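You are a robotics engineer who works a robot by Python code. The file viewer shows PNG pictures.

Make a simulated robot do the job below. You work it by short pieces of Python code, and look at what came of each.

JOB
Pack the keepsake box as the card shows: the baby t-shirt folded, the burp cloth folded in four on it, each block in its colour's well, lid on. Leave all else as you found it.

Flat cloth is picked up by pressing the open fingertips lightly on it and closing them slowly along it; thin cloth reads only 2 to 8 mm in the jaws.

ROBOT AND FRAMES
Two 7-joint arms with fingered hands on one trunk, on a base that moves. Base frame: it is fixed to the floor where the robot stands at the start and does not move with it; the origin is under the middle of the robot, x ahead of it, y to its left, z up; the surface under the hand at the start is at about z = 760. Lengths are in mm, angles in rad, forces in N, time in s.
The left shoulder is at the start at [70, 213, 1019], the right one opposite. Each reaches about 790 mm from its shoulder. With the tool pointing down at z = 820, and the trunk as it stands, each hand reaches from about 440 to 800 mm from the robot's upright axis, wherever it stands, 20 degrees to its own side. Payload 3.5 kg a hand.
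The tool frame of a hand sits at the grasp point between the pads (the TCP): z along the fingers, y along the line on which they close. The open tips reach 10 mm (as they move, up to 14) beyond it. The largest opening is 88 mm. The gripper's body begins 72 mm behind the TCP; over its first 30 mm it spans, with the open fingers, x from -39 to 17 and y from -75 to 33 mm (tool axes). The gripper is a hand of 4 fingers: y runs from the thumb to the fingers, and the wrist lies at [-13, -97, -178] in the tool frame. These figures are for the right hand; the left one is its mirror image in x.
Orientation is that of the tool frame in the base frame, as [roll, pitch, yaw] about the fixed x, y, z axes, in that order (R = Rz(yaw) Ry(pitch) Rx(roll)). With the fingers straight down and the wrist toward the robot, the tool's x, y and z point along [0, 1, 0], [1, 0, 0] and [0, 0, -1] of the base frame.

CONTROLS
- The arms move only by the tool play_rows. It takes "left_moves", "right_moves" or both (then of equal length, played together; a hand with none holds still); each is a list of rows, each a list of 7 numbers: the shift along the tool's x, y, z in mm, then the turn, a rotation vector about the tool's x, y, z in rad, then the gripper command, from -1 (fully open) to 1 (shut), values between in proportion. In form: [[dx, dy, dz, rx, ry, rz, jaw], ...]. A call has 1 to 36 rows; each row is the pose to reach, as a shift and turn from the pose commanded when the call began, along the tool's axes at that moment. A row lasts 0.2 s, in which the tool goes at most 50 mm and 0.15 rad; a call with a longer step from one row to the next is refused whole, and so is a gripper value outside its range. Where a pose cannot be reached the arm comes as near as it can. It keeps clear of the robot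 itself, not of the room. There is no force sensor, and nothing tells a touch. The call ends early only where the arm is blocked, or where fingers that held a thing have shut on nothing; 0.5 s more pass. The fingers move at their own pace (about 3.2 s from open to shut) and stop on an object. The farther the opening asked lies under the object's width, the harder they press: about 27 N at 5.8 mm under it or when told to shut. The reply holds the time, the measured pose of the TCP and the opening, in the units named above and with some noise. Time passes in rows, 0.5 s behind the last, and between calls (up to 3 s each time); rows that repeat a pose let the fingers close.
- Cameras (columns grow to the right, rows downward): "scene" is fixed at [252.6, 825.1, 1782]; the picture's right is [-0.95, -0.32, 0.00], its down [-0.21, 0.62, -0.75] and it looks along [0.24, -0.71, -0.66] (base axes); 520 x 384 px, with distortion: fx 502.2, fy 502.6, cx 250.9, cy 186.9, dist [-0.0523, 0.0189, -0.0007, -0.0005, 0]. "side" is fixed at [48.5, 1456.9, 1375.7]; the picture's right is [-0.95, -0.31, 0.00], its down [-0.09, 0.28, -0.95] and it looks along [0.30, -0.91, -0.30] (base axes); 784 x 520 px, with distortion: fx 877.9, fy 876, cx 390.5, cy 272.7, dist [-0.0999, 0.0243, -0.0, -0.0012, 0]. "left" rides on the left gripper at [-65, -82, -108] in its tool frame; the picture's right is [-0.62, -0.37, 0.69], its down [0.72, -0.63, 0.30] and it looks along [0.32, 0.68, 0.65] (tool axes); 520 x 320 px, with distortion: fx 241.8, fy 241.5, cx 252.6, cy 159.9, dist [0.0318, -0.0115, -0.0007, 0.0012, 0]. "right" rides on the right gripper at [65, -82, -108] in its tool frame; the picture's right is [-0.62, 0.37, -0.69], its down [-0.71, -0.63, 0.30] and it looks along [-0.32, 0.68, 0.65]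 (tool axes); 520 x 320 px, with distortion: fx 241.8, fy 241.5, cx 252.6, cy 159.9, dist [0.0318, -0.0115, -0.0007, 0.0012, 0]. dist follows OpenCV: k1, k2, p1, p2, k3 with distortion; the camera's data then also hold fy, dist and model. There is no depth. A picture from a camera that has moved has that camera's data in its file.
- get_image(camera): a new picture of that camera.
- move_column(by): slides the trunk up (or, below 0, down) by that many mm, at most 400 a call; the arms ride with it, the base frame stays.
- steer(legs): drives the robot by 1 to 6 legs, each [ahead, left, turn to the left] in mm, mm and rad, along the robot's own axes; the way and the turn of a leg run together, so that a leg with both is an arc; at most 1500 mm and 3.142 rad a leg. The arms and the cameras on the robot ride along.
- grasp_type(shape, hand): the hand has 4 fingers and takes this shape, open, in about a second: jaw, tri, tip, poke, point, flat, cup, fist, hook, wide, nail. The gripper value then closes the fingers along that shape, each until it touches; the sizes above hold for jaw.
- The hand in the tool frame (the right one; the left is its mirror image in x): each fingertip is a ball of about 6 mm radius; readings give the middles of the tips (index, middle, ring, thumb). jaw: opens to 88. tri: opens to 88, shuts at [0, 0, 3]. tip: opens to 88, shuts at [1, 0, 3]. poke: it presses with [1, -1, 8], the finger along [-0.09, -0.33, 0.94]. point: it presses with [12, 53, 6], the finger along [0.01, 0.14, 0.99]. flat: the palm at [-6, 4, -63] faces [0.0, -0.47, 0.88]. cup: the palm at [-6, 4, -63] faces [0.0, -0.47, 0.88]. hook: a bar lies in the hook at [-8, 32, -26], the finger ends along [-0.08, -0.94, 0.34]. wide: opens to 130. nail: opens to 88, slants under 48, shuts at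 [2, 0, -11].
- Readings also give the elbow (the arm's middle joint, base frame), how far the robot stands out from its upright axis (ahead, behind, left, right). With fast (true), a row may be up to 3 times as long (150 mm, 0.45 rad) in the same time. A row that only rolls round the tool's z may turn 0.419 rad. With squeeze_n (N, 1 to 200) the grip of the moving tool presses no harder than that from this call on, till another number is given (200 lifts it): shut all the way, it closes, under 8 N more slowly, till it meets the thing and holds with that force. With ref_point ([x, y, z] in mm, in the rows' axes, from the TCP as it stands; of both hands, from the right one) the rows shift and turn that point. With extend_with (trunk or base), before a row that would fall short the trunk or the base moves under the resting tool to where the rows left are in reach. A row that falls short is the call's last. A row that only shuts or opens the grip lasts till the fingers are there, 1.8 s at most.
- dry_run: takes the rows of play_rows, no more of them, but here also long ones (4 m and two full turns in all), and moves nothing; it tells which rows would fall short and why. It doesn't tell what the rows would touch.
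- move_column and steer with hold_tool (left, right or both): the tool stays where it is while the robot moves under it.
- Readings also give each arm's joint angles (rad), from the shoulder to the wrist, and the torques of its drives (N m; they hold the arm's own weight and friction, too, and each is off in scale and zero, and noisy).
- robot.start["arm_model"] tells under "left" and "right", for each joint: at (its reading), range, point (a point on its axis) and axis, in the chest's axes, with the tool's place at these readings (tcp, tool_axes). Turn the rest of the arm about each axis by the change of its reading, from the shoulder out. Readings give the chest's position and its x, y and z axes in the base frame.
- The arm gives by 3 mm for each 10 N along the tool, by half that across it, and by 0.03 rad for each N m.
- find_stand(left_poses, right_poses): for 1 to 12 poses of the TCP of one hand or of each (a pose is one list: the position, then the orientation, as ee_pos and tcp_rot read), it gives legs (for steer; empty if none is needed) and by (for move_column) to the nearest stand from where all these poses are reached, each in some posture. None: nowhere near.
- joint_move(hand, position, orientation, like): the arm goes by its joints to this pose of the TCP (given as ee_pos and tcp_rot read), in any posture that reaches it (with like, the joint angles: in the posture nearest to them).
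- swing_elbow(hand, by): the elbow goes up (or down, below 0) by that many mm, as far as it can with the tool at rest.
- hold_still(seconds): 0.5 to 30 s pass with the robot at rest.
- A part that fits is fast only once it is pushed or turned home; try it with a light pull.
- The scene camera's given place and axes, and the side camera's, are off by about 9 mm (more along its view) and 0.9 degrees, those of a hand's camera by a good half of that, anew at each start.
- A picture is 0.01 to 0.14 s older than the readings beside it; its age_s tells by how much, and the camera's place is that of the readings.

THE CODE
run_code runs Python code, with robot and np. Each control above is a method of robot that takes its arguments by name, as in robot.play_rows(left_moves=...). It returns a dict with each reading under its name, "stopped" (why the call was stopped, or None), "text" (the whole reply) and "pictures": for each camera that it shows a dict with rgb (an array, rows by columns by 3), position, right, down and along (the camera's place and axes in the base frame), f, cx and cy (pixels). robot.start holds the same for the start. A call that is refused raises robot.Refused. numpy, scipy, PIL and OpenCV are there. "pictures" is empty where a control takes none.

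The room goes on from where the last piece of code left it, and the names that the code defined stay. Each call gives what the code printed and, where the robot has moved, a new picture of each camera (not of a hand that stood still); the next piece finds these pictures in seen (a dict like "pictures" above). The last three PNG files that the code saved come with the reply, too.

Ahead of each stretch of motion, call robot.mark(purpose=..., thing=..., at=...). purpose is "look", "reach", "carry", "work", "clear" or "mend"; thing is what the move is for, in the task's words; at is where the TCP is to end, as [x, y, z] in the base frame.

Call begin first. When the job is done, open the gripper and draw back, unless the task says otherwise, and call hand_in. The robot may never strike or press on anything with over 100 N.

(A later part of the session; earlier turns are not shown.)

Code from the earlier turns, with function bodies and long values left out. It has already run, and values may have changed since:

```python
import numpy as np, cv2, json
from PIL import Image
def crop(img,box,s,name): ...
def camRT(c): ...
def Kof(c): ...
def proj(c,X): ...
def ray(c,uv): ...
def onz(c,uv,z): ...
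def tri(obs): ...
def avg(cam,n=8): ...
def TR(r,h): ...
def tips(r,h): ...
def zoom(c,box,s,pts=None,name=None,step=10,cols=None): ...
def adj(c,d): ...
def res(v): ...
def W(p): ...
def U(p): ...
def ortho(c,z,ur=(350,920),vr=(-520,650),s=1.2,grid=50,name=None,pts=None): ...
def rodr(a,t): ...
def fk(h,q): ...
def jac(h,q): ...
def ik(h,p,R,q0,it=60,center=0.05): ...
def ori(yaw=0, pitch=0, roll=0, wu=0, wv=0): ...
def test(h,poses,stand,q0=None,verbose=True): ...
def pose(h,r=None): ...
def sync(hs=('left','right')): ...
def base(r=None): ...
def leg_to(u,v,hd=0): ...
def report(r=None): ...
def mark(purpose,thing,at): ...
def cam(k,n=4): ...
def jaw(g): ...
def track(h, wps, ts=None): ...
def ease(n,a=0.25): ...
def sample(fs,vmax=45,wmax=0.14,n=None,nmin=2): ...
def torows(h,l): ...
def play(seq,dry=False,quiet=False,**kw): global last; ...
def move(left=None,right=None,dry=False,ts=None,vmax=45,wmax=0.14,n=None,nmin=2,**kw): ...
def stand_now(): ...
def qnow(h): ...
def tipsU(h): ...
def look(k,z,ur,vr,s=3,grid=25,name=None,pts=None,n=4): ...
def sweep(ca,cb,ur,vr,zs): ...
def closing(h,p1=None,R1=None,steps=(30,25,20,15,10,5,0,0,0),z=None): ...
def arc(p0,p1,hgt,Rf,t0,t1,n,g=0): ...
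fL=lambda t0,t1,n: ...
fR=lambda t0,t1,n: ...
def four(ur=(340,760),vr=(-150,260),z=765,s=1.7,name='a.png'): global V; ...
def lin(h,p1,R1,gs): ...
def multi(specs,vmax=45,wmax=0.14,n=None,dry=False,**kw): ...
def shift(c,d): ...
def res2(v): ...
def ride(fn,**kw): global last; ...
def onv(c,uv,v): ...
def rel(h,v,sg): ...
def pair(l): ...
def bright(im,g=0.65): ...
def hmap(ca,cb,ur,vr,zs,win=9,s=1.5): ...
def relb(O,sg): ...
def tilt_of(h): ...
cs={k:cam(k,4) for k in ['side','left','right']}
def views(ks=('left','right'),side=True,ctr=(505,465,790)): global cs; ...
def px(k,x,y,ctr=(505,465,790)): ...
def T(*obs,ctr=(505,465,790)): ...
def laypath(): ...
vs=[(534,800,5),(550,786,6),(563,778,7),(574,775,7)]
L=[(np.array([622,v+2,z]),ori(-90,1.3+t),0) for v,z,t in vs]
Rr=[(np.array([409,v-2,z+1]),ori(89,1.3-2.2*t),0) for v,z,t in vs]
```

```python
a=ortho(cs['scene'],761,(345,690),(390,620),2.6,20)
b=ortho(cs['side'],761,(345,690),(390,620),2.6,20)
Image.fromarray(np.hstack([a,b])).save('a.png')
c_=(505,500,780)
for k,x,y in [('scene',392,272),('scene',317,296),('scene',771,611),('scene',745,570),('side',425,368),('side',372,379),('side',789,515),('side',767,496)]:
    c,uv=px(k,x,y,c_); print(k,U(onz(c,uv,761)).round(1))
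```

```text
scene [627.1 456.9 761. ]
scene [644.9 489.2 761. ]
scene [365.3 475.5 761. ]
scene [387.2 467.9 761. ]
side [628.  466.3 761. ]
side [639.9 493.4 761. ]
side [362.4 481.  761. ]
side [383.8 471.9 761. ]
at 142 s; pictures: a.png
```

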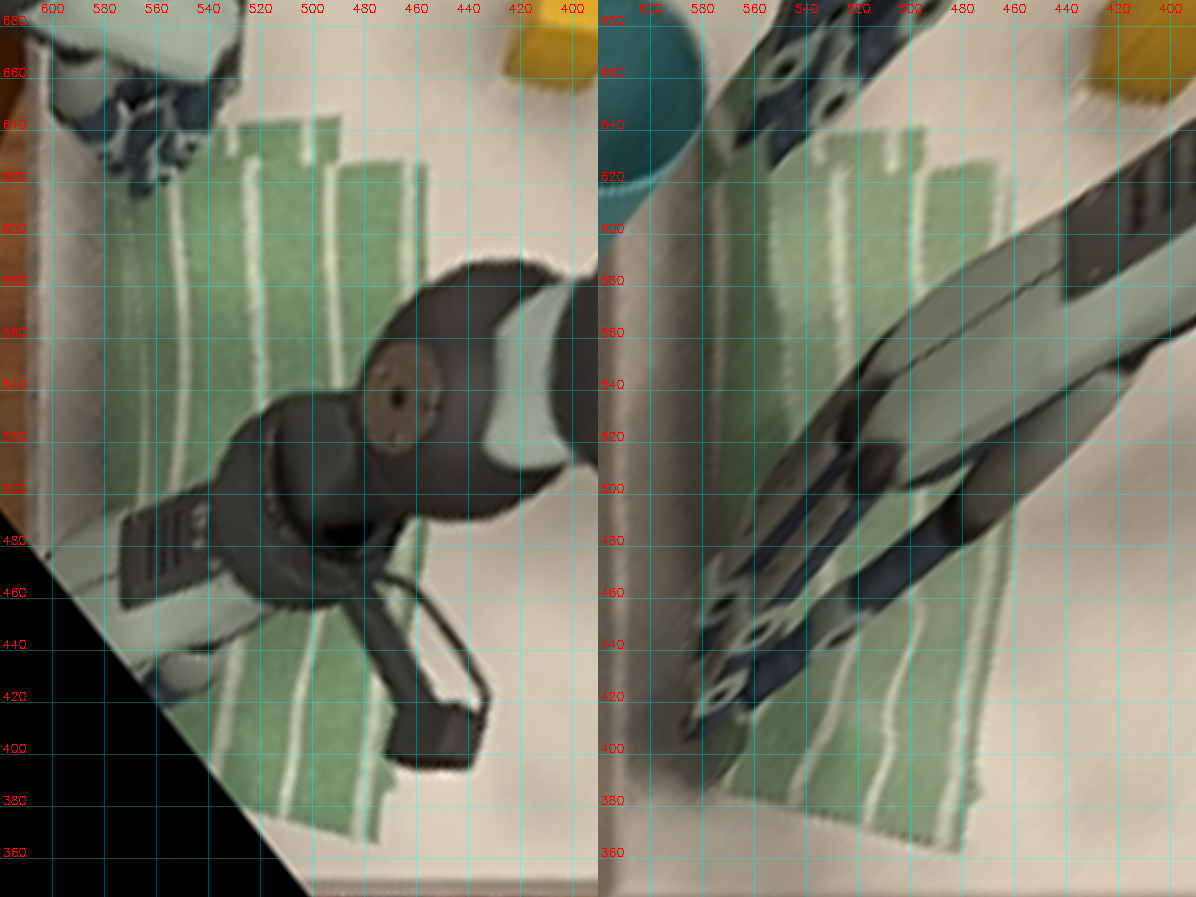

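```python
mark('work','burp cloth',(622,592,775))
seq=[((622,576,775.5),ori(-90,4),10),((622,575,775.5),ori(-90,-1),20),((622,574,775.5),ori(-90,-6),30),((622,574,775),ori(-90,-6),30),((622,574,775),ori(-90,-6),30),
     ((622.5,581,775),ori(-90,-6),30),((623,589,775),ori(-90,-6),30)]
play({'left':seq})
def top(ur=(345,690),vr=(390,620),z=761,s=2.6,ks=('left',)):
    global cs
    cs={k:cam(k,4) for k in ['side','scene']+list(ks)}
    Image.fromarray(np.hstack([ortho(cs['scene'],z,ur,vr,s,20),ortho(cs['side'],z,ur,vr,s,20)])).save('b.png')
    Image.fromarray(np.vstack([cv2.resize(cs[k]['rgb'],None,fx=1.8,fy=1.8,interpolation=cv2.INTER_CUBIC) for k in ks])).save('a.png')
top()
```

```text
rows 7
t 144.8 stopped None base [  3.114 455.695   0.003] chest z 1020.6
left [622.4 589.6 774.9] meas-cmd [-0.6  0.6 -0.1] rot 0.004 gap 29.2 
   q [ 1.84  0.21  0.5   0.85 -0.01 -1.06 -1.61] tau [17.56, -1.72, 3.06, -3.87, -0.68, 0.0, 0.03] 
   tips [[-5.2, 21.0, 3.3], [8.6, 21.1, 3.5], [22.4, 21.9, -0.2], [-1.1, -22.4, 2.9]]
right [408.7 572.6 776.1] meas-cmd [-0.3  0.6  0.1] rot 0.004 gap 2.8 
   q [ 2.   -0.08  1.08  1.61  0.61 -0.31 -1.28] tau [14.21, 2.29, 5.8, -2.5, -0.56, 0.08, 0.08] 
   tips [[4.8, 10.9, 4.3], [-9.0, 5.3, 2.4], [-22.0, 2.8, 0.4], [2.0, 0.4, -1.5]]
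at 147 s; pictures: scene, left, side, b.png, a.png
```

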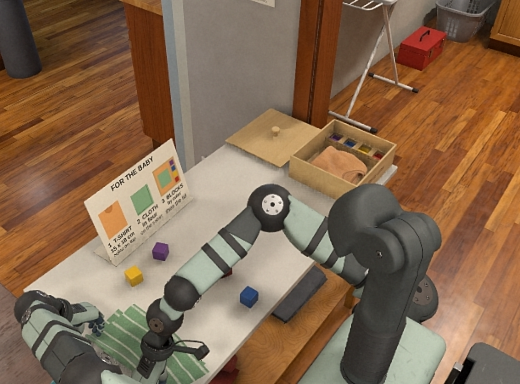

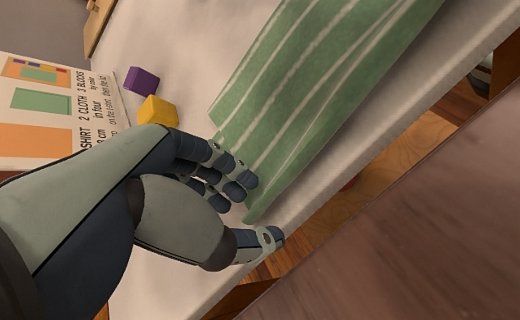

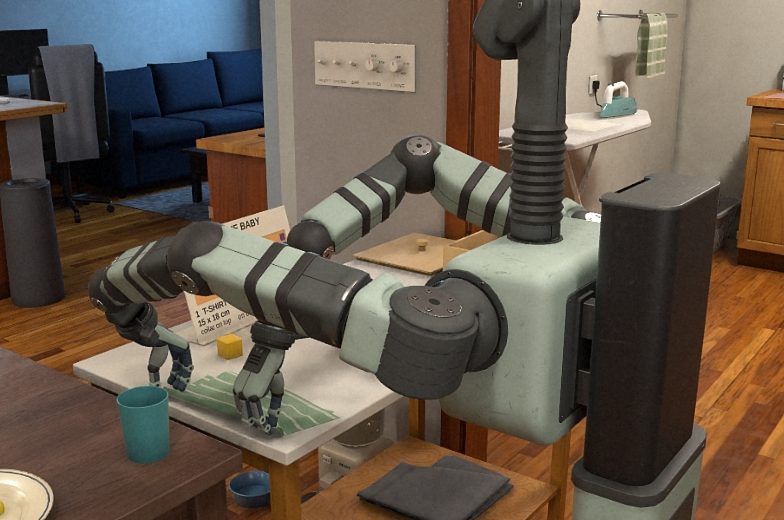

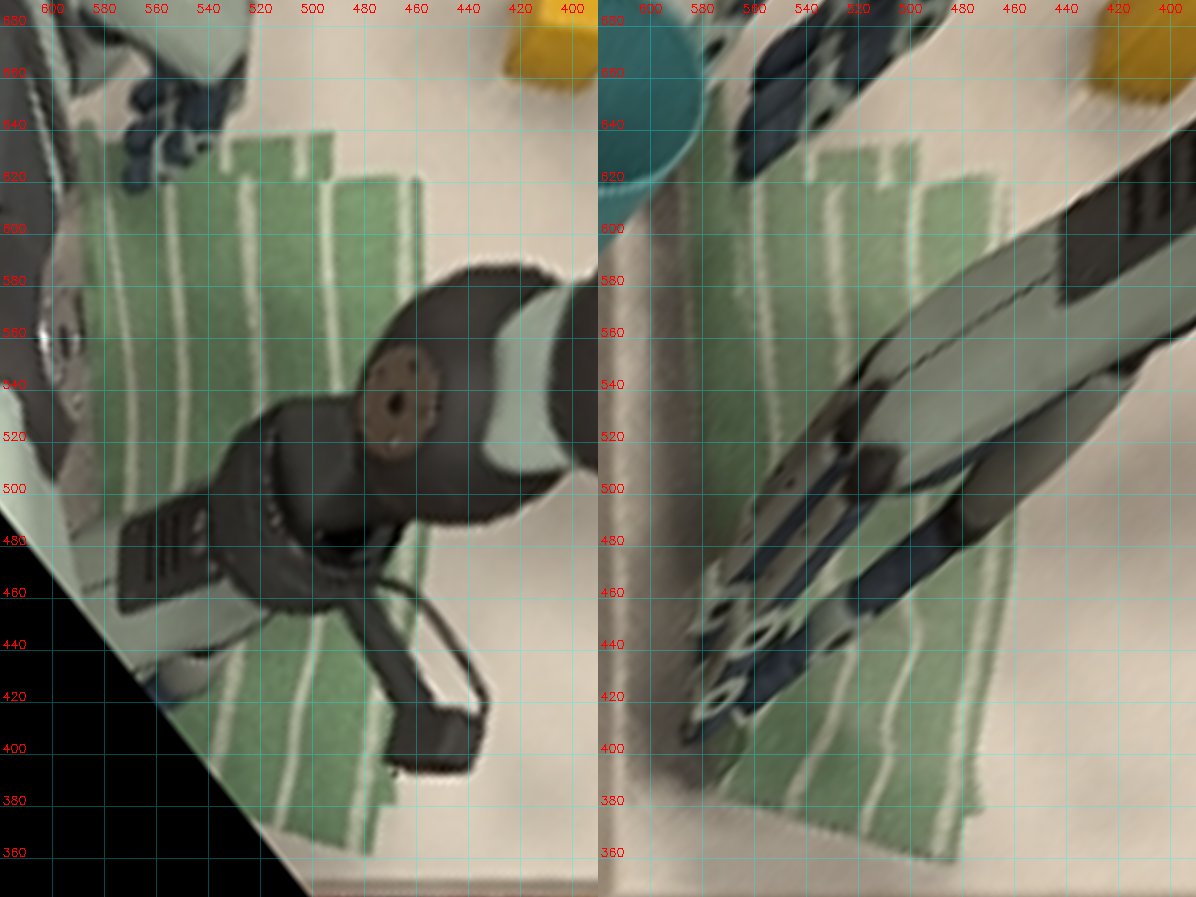

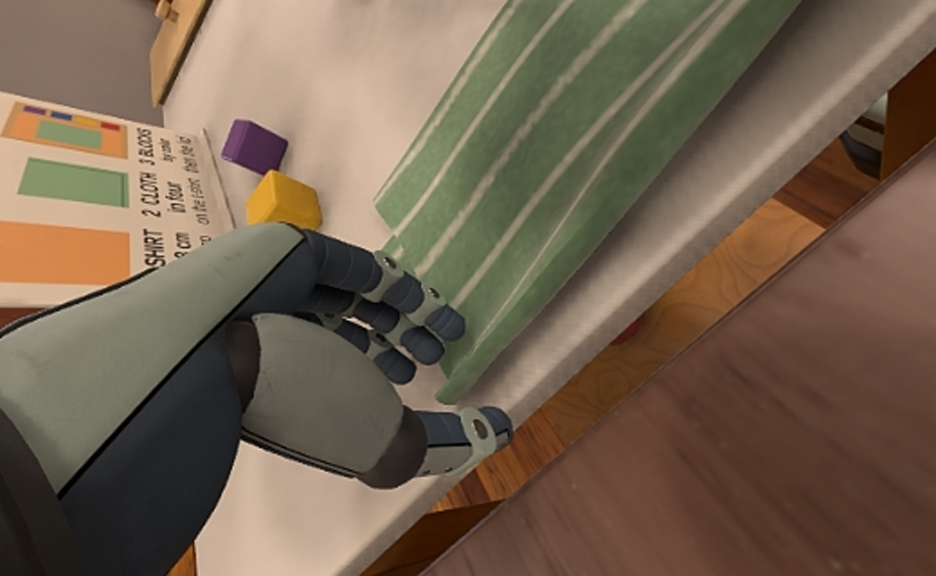

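```python
mark('mend','burp cloth',(594,584,772))
R=ori(-90,-6)
seq=[((610,580,779),R,30),((594,570,778),R,30),((592,568,772),R,30),((592.5,574,771.8),R,30),((593,582,771.8),R,30)]
play({'left':seq})
top()
```

```text
rows 5
t 148.1 stopped None base [  3.02  455.663   0.003] chest z 1020.2
left [592.  582.1 772.5] meas-cmd [-1.   0.1  0.7] rot 0.004 gap 29.2 
   q [ 1.94  0.27  0.53  1.11  0.08 -0.91 -1.66] tau [16.46, -1.58, 3.71, -3.59, -0.82, -0.12, -0.09] 
   tips [[-5.2, 21.0, 3.3], [8.6, 21.1, 3.5], [22.4, 21.9, -0.2], [-1.1, -22.4, 2.9]]
right [408.6 572.7 776.2] meas-cmd [-0.4  0.7  0.2] rot 0.004 gap 2.8 
   q [ 2.   -0.08  1.08  1.61  0.61 -0.31 -1.28] tau [14.25, 2.56, 5.66, -2.47, -0.56, 0.05, 0.07] 
   tips [[4.8, 10.9, 4.3], [-9.0, 5.3, 2.4], [-22.0, 2.8, 0.4], [2.0, 0.4, -1.5]]
at 149 s; pictures: scene, left, side, b.png, a.png
```

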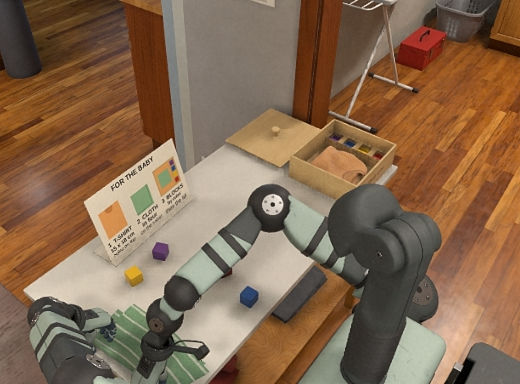

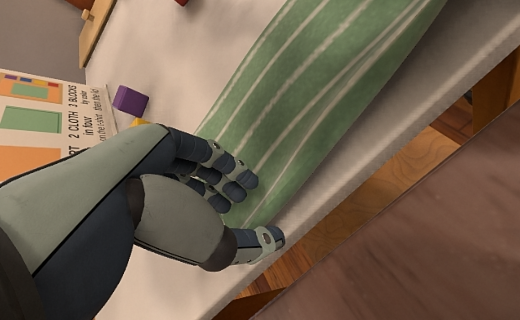

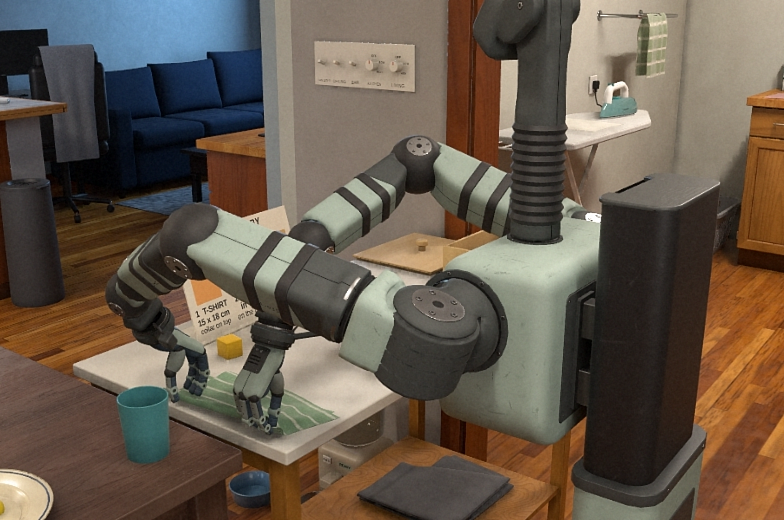

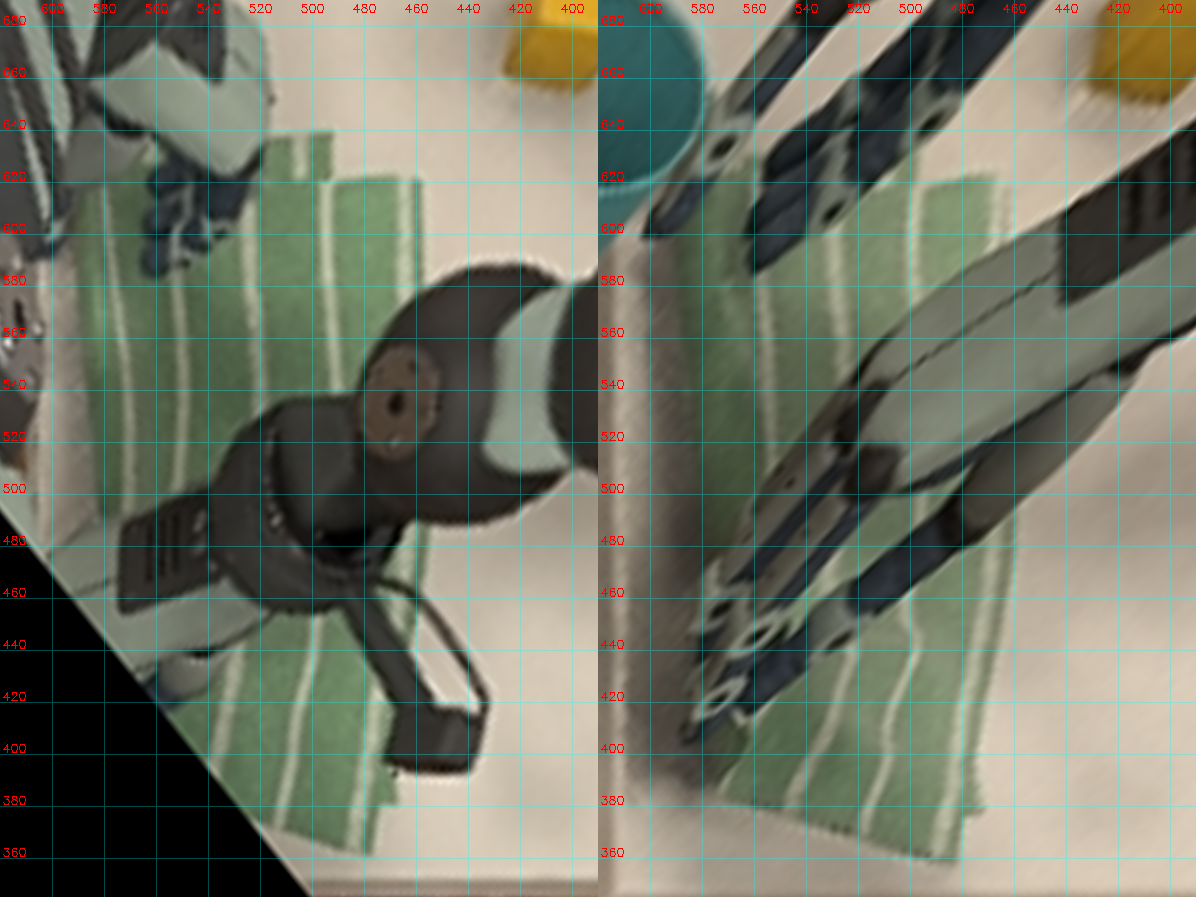

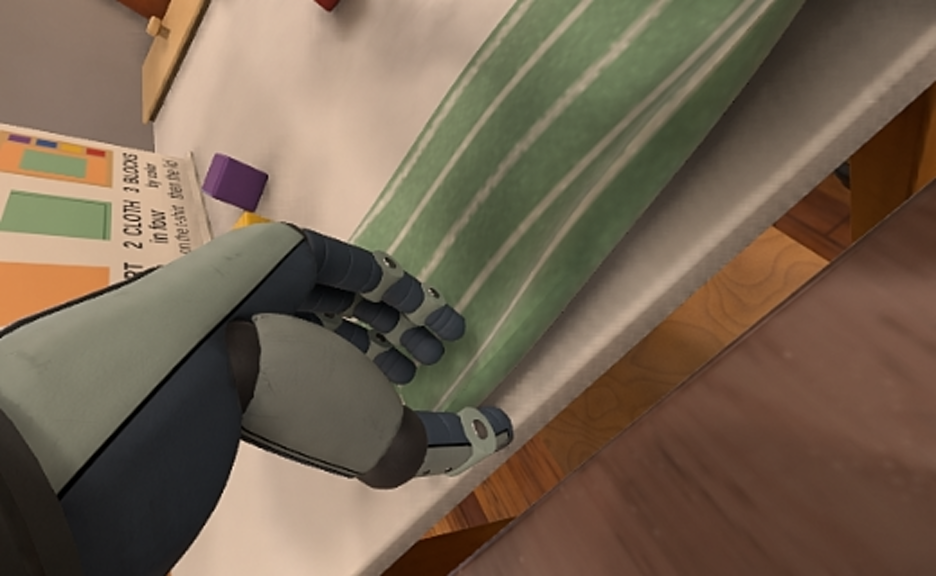

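```python
mark('mend','burp cloth',(594,594,769))
seq=[((593,582,769.2),R,30),((593.5,588,769.2),R,30),((594,594,769.2),R,30)]
play({'left':seq})
top()
```

```text
rows 3
t 149.8 stopped None base [  3.02  455.663   0.003] chest z 1020.2
left [593.  594.9 769.1] meas-cmd [-1.   0.9 -0.1] rot 0.004 gap 29.2 
   q [ 1.93  0.29  0.52  1.1   0.07 -0.92 -1.68] tau [17.55, -1.31, 3.46, -3.15, -0.83, 0.02, 0.01] 
   tips [[-5.2, 21.0, 3.3], [8.6, 21.1, 3.5], [22.4, 21.9, -0.2], [-1.1, -22.4, 2.9]]
right [408.7 572.8 776.1] meas-cmd [-0.3  0.8  0.1] rot 0.004 gap 2.8 
   q [ 2.   -0.08  1.08  1.61  0.61 -0.31 -1.28] tau [13.99, 2.22, 5.74, -2.36, -0.56, 0.04, 0.04] 
   tips [[4.8, 10.9, 4.3], [-9.0, 5.3, 2.4], [-22.0, 2.8, 0.4], [2.0, 0.4, -1.5]]
at 152 s; pictures: scene, left, side, b.png, a.png
```

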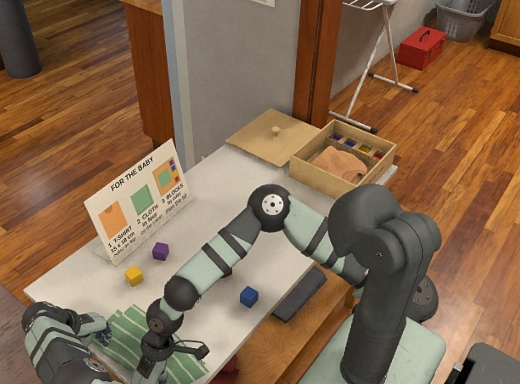

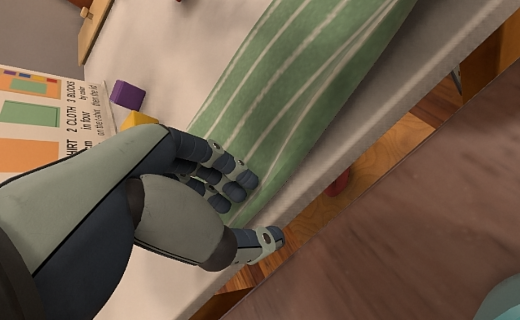

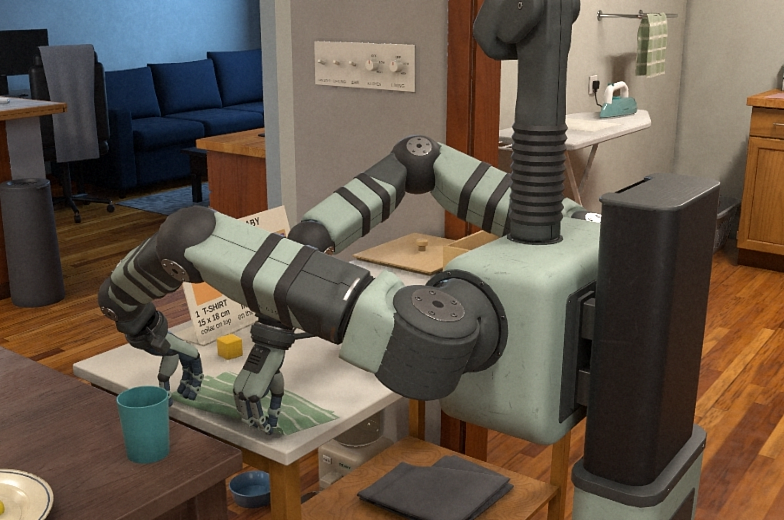

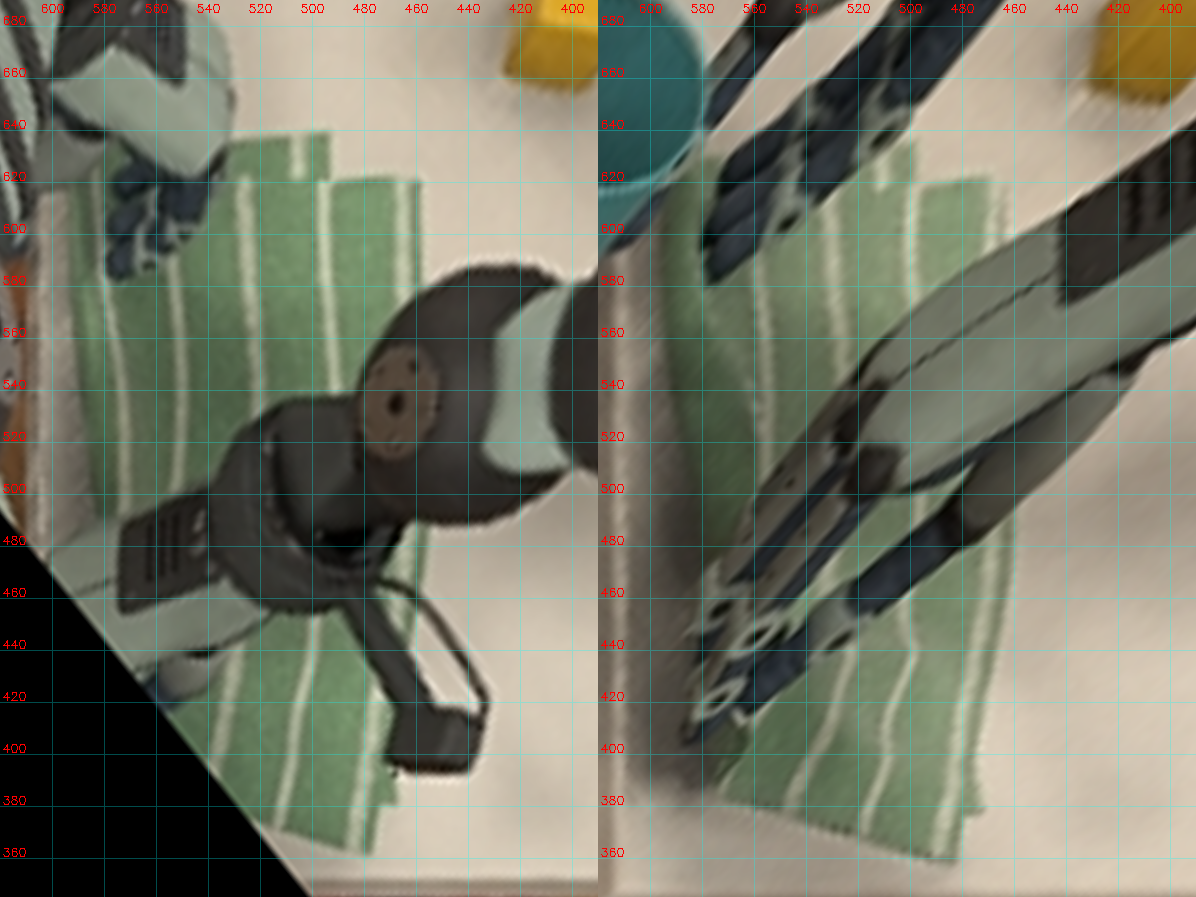

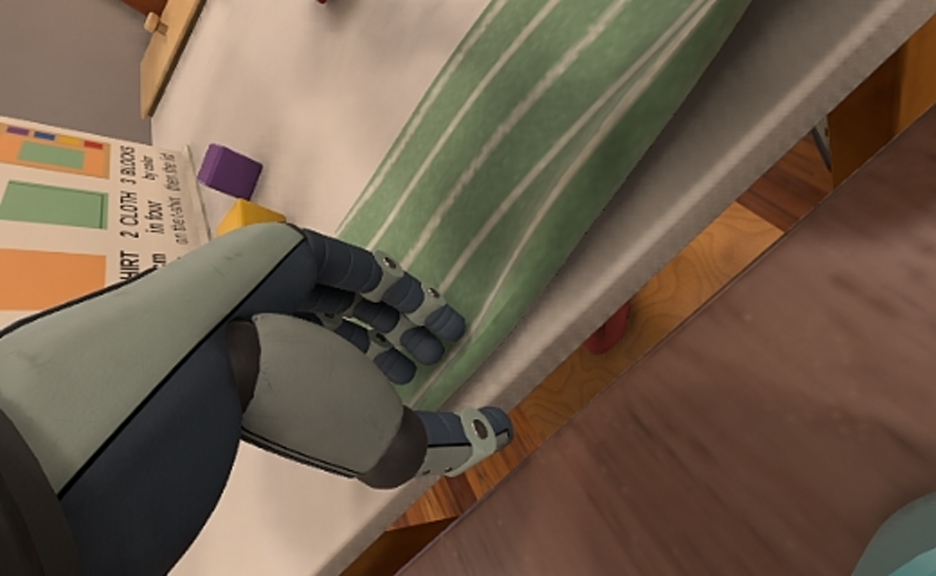

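```python
mark('mend','burp cloth',(595,594,765))
seq=[((594,584,769),R,30),((594,583,765.3),R,30),((594.5,588,765.3),R,30),((595,593,765.3),R,30)]
play({'left':seq})
top()
```

```text
rows 4
t 153.1 stopped None base [  3.02  455.663   0.003] chest z 1020.3
left [594.3 592.4 767.4] meas-cmd [-0.7 -0.6  2.1] rot 0.004 gap 30.1 
   q [ 1.92  0.28  0.52  1.09  0.06 -0.92 -1.68] tau [14.75, -1.79, 2.62, -3.25, -0.36, 0.14, -0.09] 
   tips [[-5.2, 21.0, 3.3], [8.6, 21.1, 3.5], [22.4, 21.9, -0.2], [-1.1, -22.4, 2.9]]
right [408.6 572.4 776.2] meas-cmd [-0.4  0.4  0.2] rot 0.004 gap 2.8 
   q [ 2.   -0.08  1.08  1.61  0.61 -0.31 -1.28] tau [13.97, 1.87, 5.62, -2.47, -0.55, 0.04, 0.02] 
   tips [[4.8, 10.9, 4.3], [-9.0, 5.3, 2.4], [-22.0, 2.8, 0.4], [2.0, 0.4, -1.5]]
at 153 s; pictures: scene, side, b.png, a.png
```

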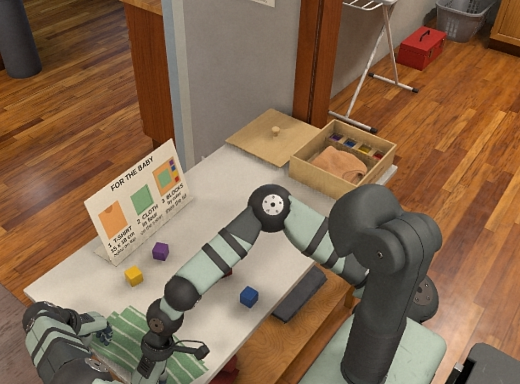

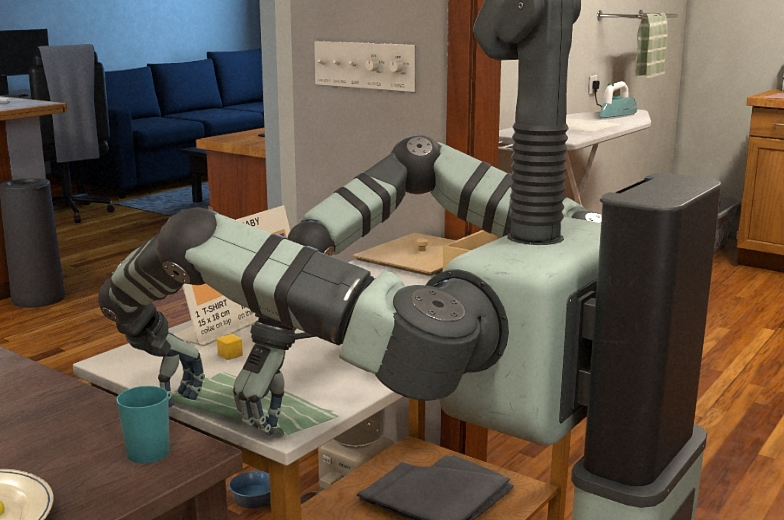

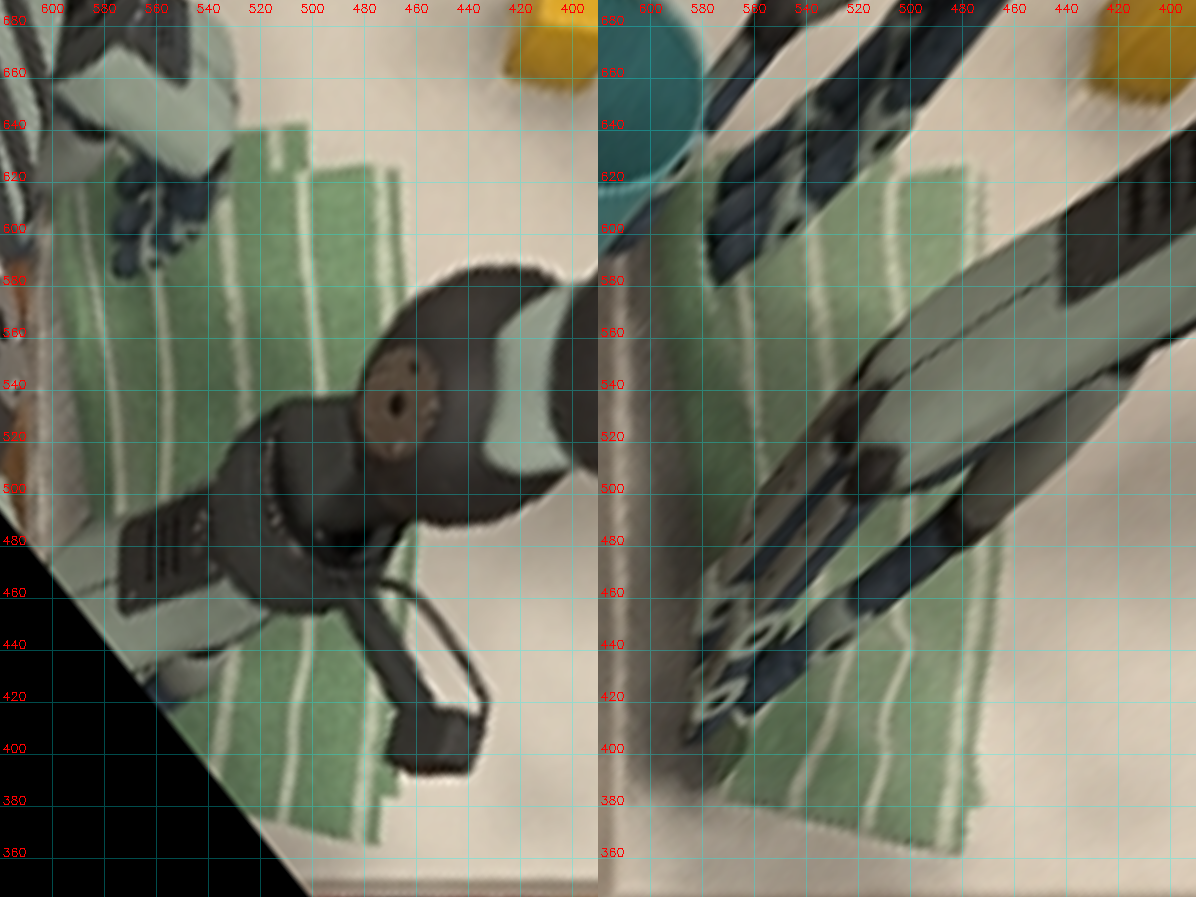

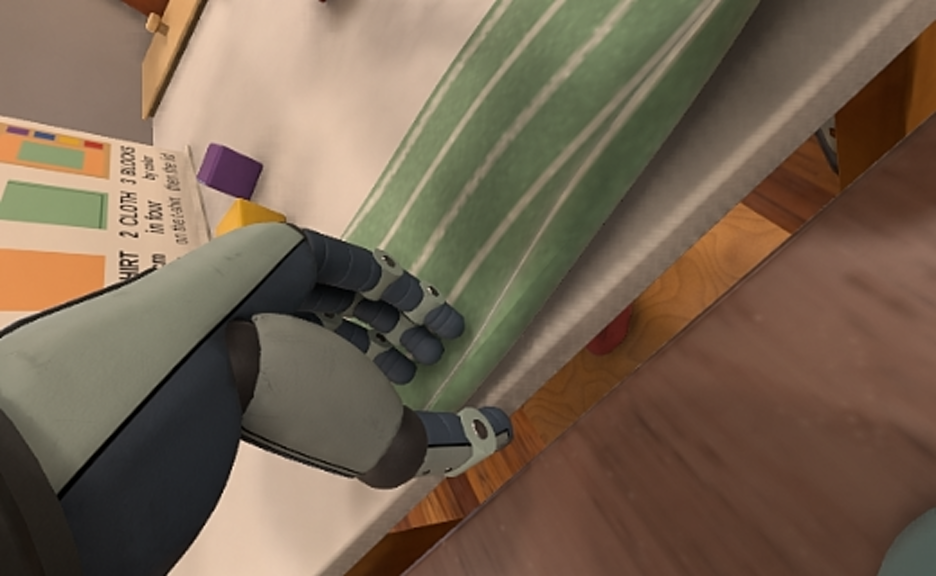

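```python
mark('mend','burp cloth',(607,494,780))
move(left=[((597,585,785),ori(-90,-5),30),((603,535,792),ori(-90,-3),29),((607,496,782),ori(-90,-1),28)],ts=[0.25,0.65,1],n=5)
top()
ortho(cs['left'],758,(540,670),(440,560),6,10,name='c.png',pts=[t[:2] for t in tipsU('left')]);print(np.round(tipsU('left'),1))
```

```text
rows 5
t 155.3 stopped None base [  3.02  455.663   0.003] chest z 1020.3
left [606.5 496.6 782.1] meas-cmd [-0.5  0.6  0.1] rot 0.002 gap 28.5 
   q [ 1.85  0.14  0.64  0.95  0.04 -0.92 -1.54] tau [17.78, -0.13, 3.28, -3.23, -0.86, -0.04, -0.04] 
   tips [[-5.2, 20.7, 2.4], [9.7, 20.0, 3.7], [23.3, 21.0, 0.3], [-0.3, -20.5, 3.1]]
right [408.7 572.4 776.2] meas-cmd [-0.3  0.4  0.2] rot 0.004 gap 2.8 
   q [ 2.   -0.08  1.08  1.61  0.61 -0.31 -1.28] tau [14.03, 2.57, 5.81, -2.52, -0.62, 0.1, 0.04] 
   tips [[4.8, 10.9, 4.3], [-9.0, 5.3, 2.4], [-22.0, 2.8, 0.4], [2.0, 0.4, -1.5]]
[[601.3 475.9 779.4]
 [616.2 476.7 778.1]
 [629.8 475.6 781.5]
 [606.2 517.1 779.3]]
at 155 s; pictures: scene, left, side, b.png, a.png, c.png
```

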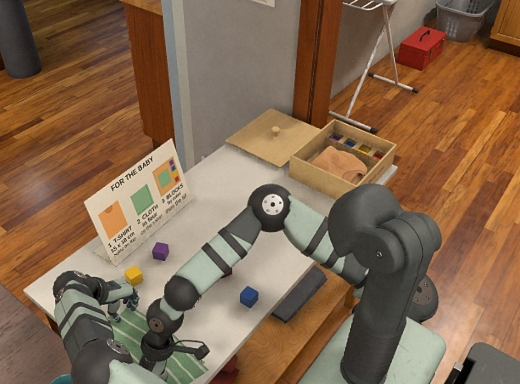

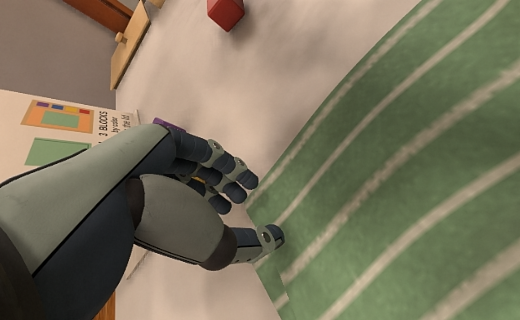

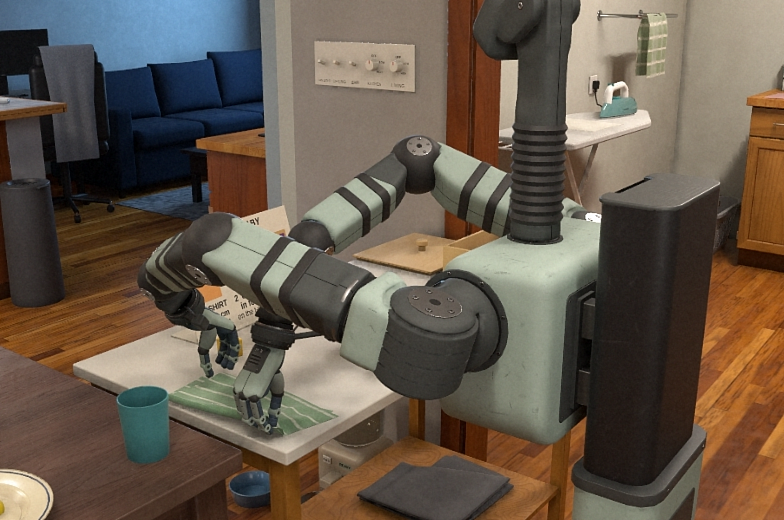

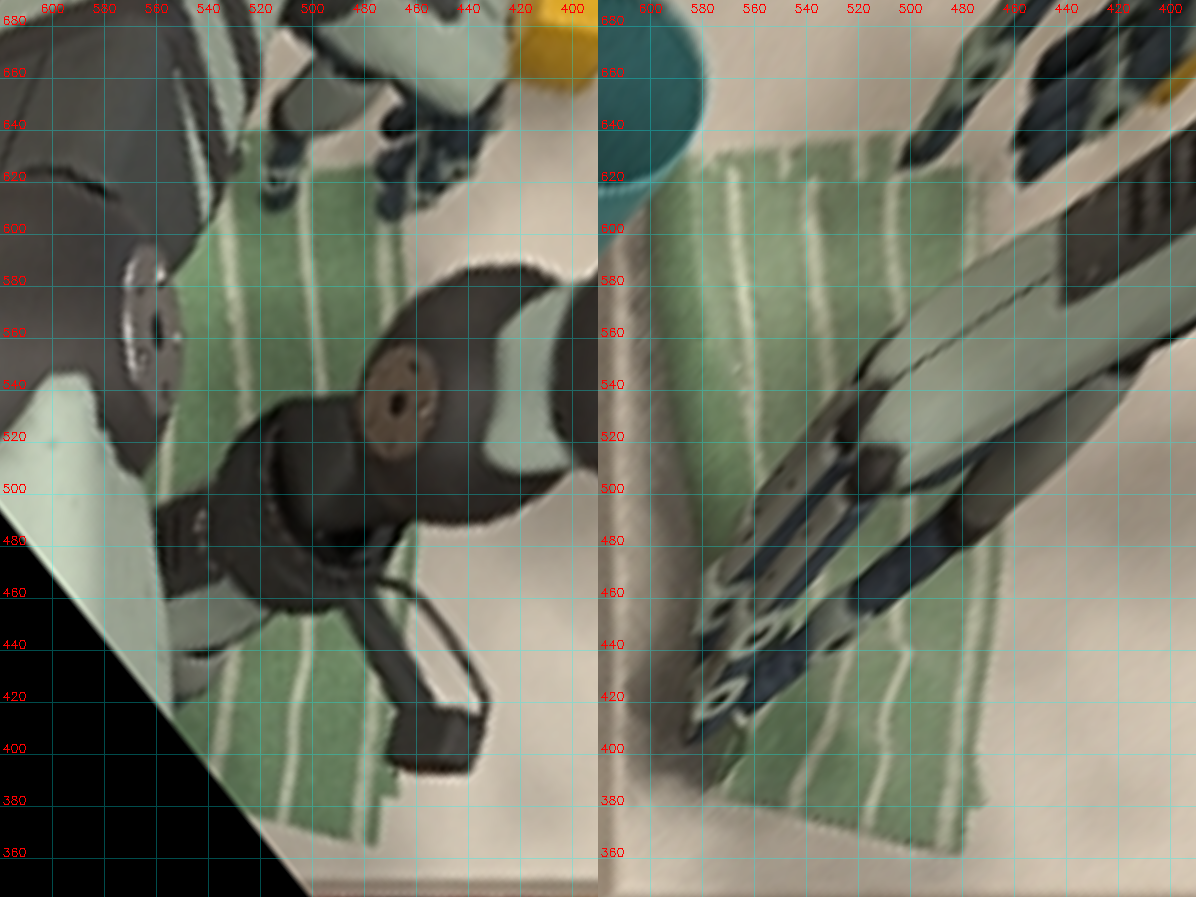

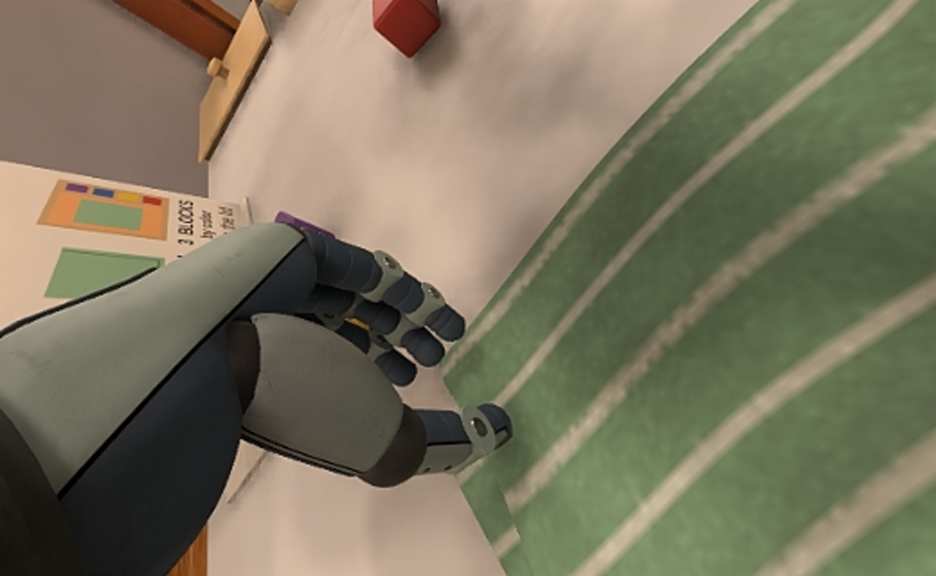

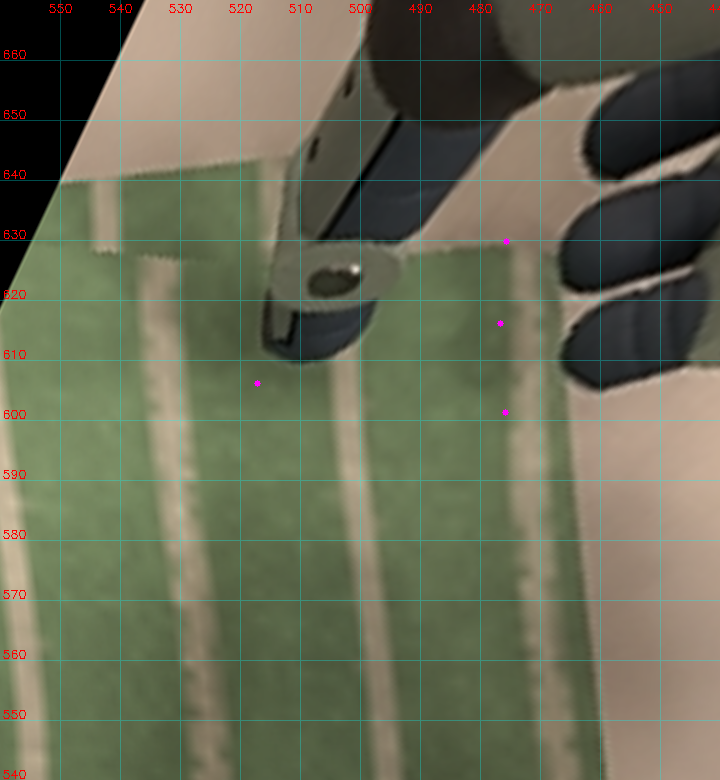

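```python
mark('mend','burp cloth',(606,492,765))
R=ori(-90,-0.5)
play({'left':[((606.5,492.5,772),R,29),((606.5,491.5,765),R,29),((606.5,491.5,762),R,29)]})
```

```text
rows 3
t 156.1 stopped None base [  3.02  455.663   0.003] chest z 1020.5
left [606.  492.7 765.3] meas-cmd [-0.5  1.2  3.3] rot 0.007 gap 29.0 
   q [ 1.81  0.13  0.64  0.93  0.02 -0.9  -1.55] tau [14.56, -1.5, 2.35, -2.83, -0.53, 0.09, -0.07] 
   tips [[-5.2, 20.7, 2.4], [9.7, 20.0, 3.7], [23.3, 21.0, 0.3], [-1.1, -21.9, 2.9]]
right [408.2 572.3 776.5] meas-cmd [-0.8  0.3  0.5] rot 0.003 gap 2.8 
   q [ 2.   -0.08  1.08  1.61  0.61 -0.31 -1.28] tau [13.71, 2.02, 5.41, -2.69, -0.65, 0.01, -0.03] 
   tips [[4.8, 10.9, 4.3], [-9.0, 5.3, 2.4], [-22.0, 2.8, 0.4], [2.0, 0.4, -1.5]]
at 156 s; pictures: scene, left, side
```

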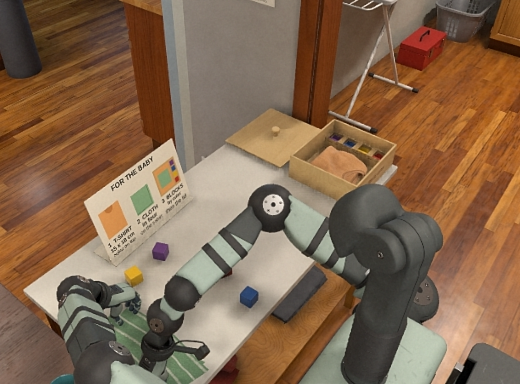

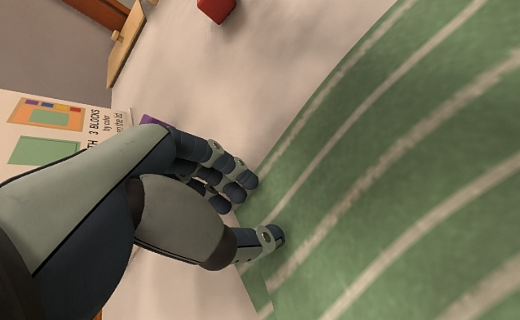

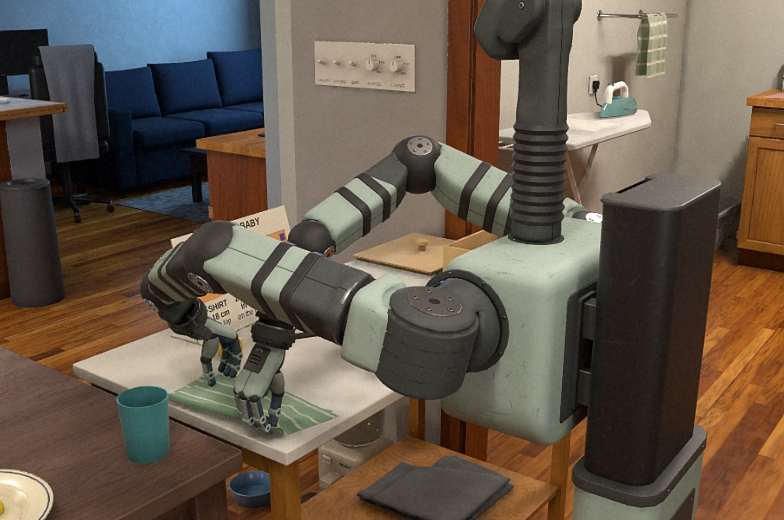

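```python
print(tilt_of('left')); print(np.round(tipsU('left'),1))
c=cam('left',4); zoom(c,(190,140,330,290),6,name='a.png',step=0)
ortho(c,757,(540,670),(440,560),6,10,name='c.png',pts=[t[:2] for t in tipsU('left')]);
```

```text
(np.float64(-0.4923107233572407), np.float64(0.40107045659157625))
[[600.8 472.  762.7]
 [615.8 472.8 761.5]
 [629.3 471.8 765. ]
 [604.9 514.6 762.6]]
at 156 s; pictures: a.png, c.png
```

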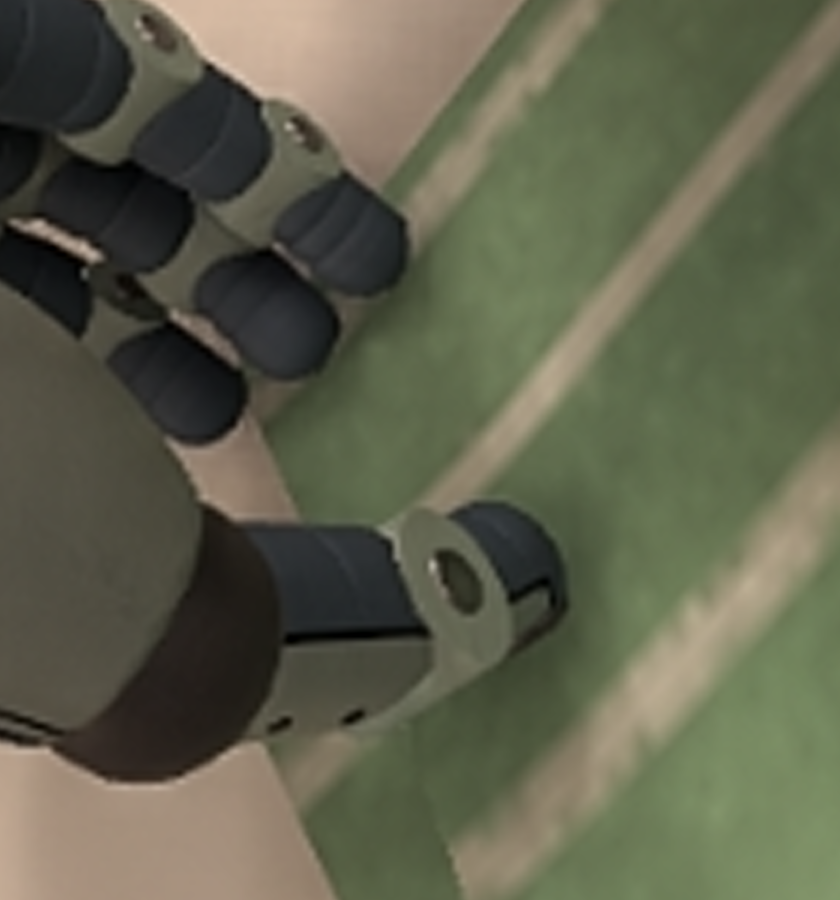

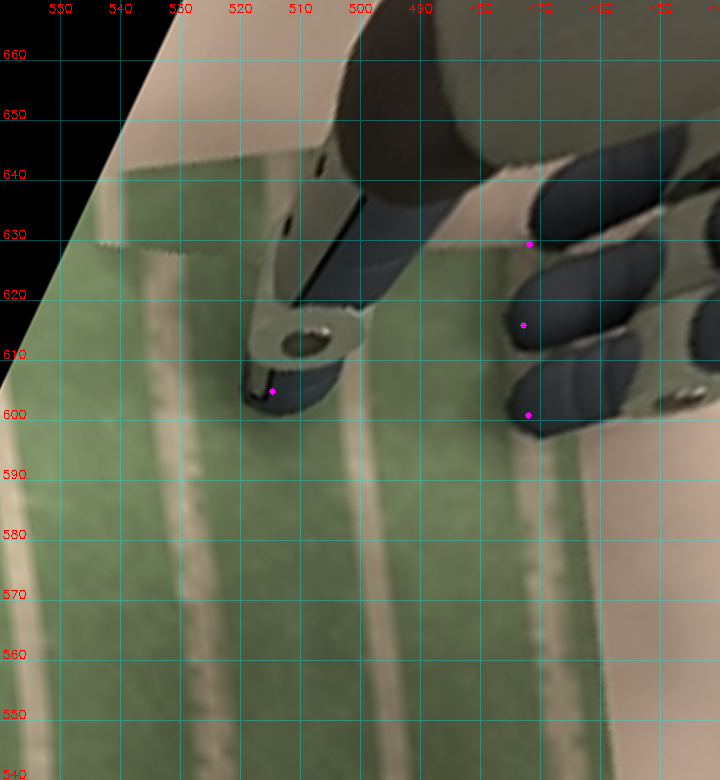

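```python
R=ori(-90,-1.3)
p=np.array([606.5,491.5,762.2])
seq=[(p,R,g) for g in (29,25,21,17,13,9,4,0,0)]
seq+=[((606.5,491.5,766),R,0),((607,493,772),R,0),((608,496,782),R,0)]
play({'left':seq})
top()
c=cs['left']; zoom(c,(160,110,360,310),4.5,name='c.png',step=0);
```

```text
rows 12
t 159.3 stopped None base [  3.114 455.695   0.003] chest z 1020.3
left [607.3 497.5 781.8] meas-cmd [-0.7  1.5 -0.2] rot 0.003 gap 0.7 
   q [ 1.85  0.13  0.63  0.94  0.03 -0.93 -1.54] tau [17.05, -1.16, 3.59, -3.69, -0.85, -0.08, -0.01] 
   tips [[-4.9, 2.2, 0.6], [9.3, 6.1, 3.3], [23.5, 1.6, 0.0], [0.2, 9.4, -4.5]]
right [409.1 572.2 776.2] meas-cmd [0.1 0.2 0.2] rot 0.004 gap 2.8 
   q [ 2.   -0.08  1.08  1.61  0.61 -0.31 -1.28] tau [14.18, 2.74, 5.58, -2.59, -0.61, 0.04, 0.05] 
   tips [[4.8, 10.9, 4.3], [-9.0, 5.3, 2.4], [-22.0, 2.8, 0.4], [2.0, 0.4, -1.5]]
at 160 s; pictures: scene, left, side, b.png, a.png, c.png
```

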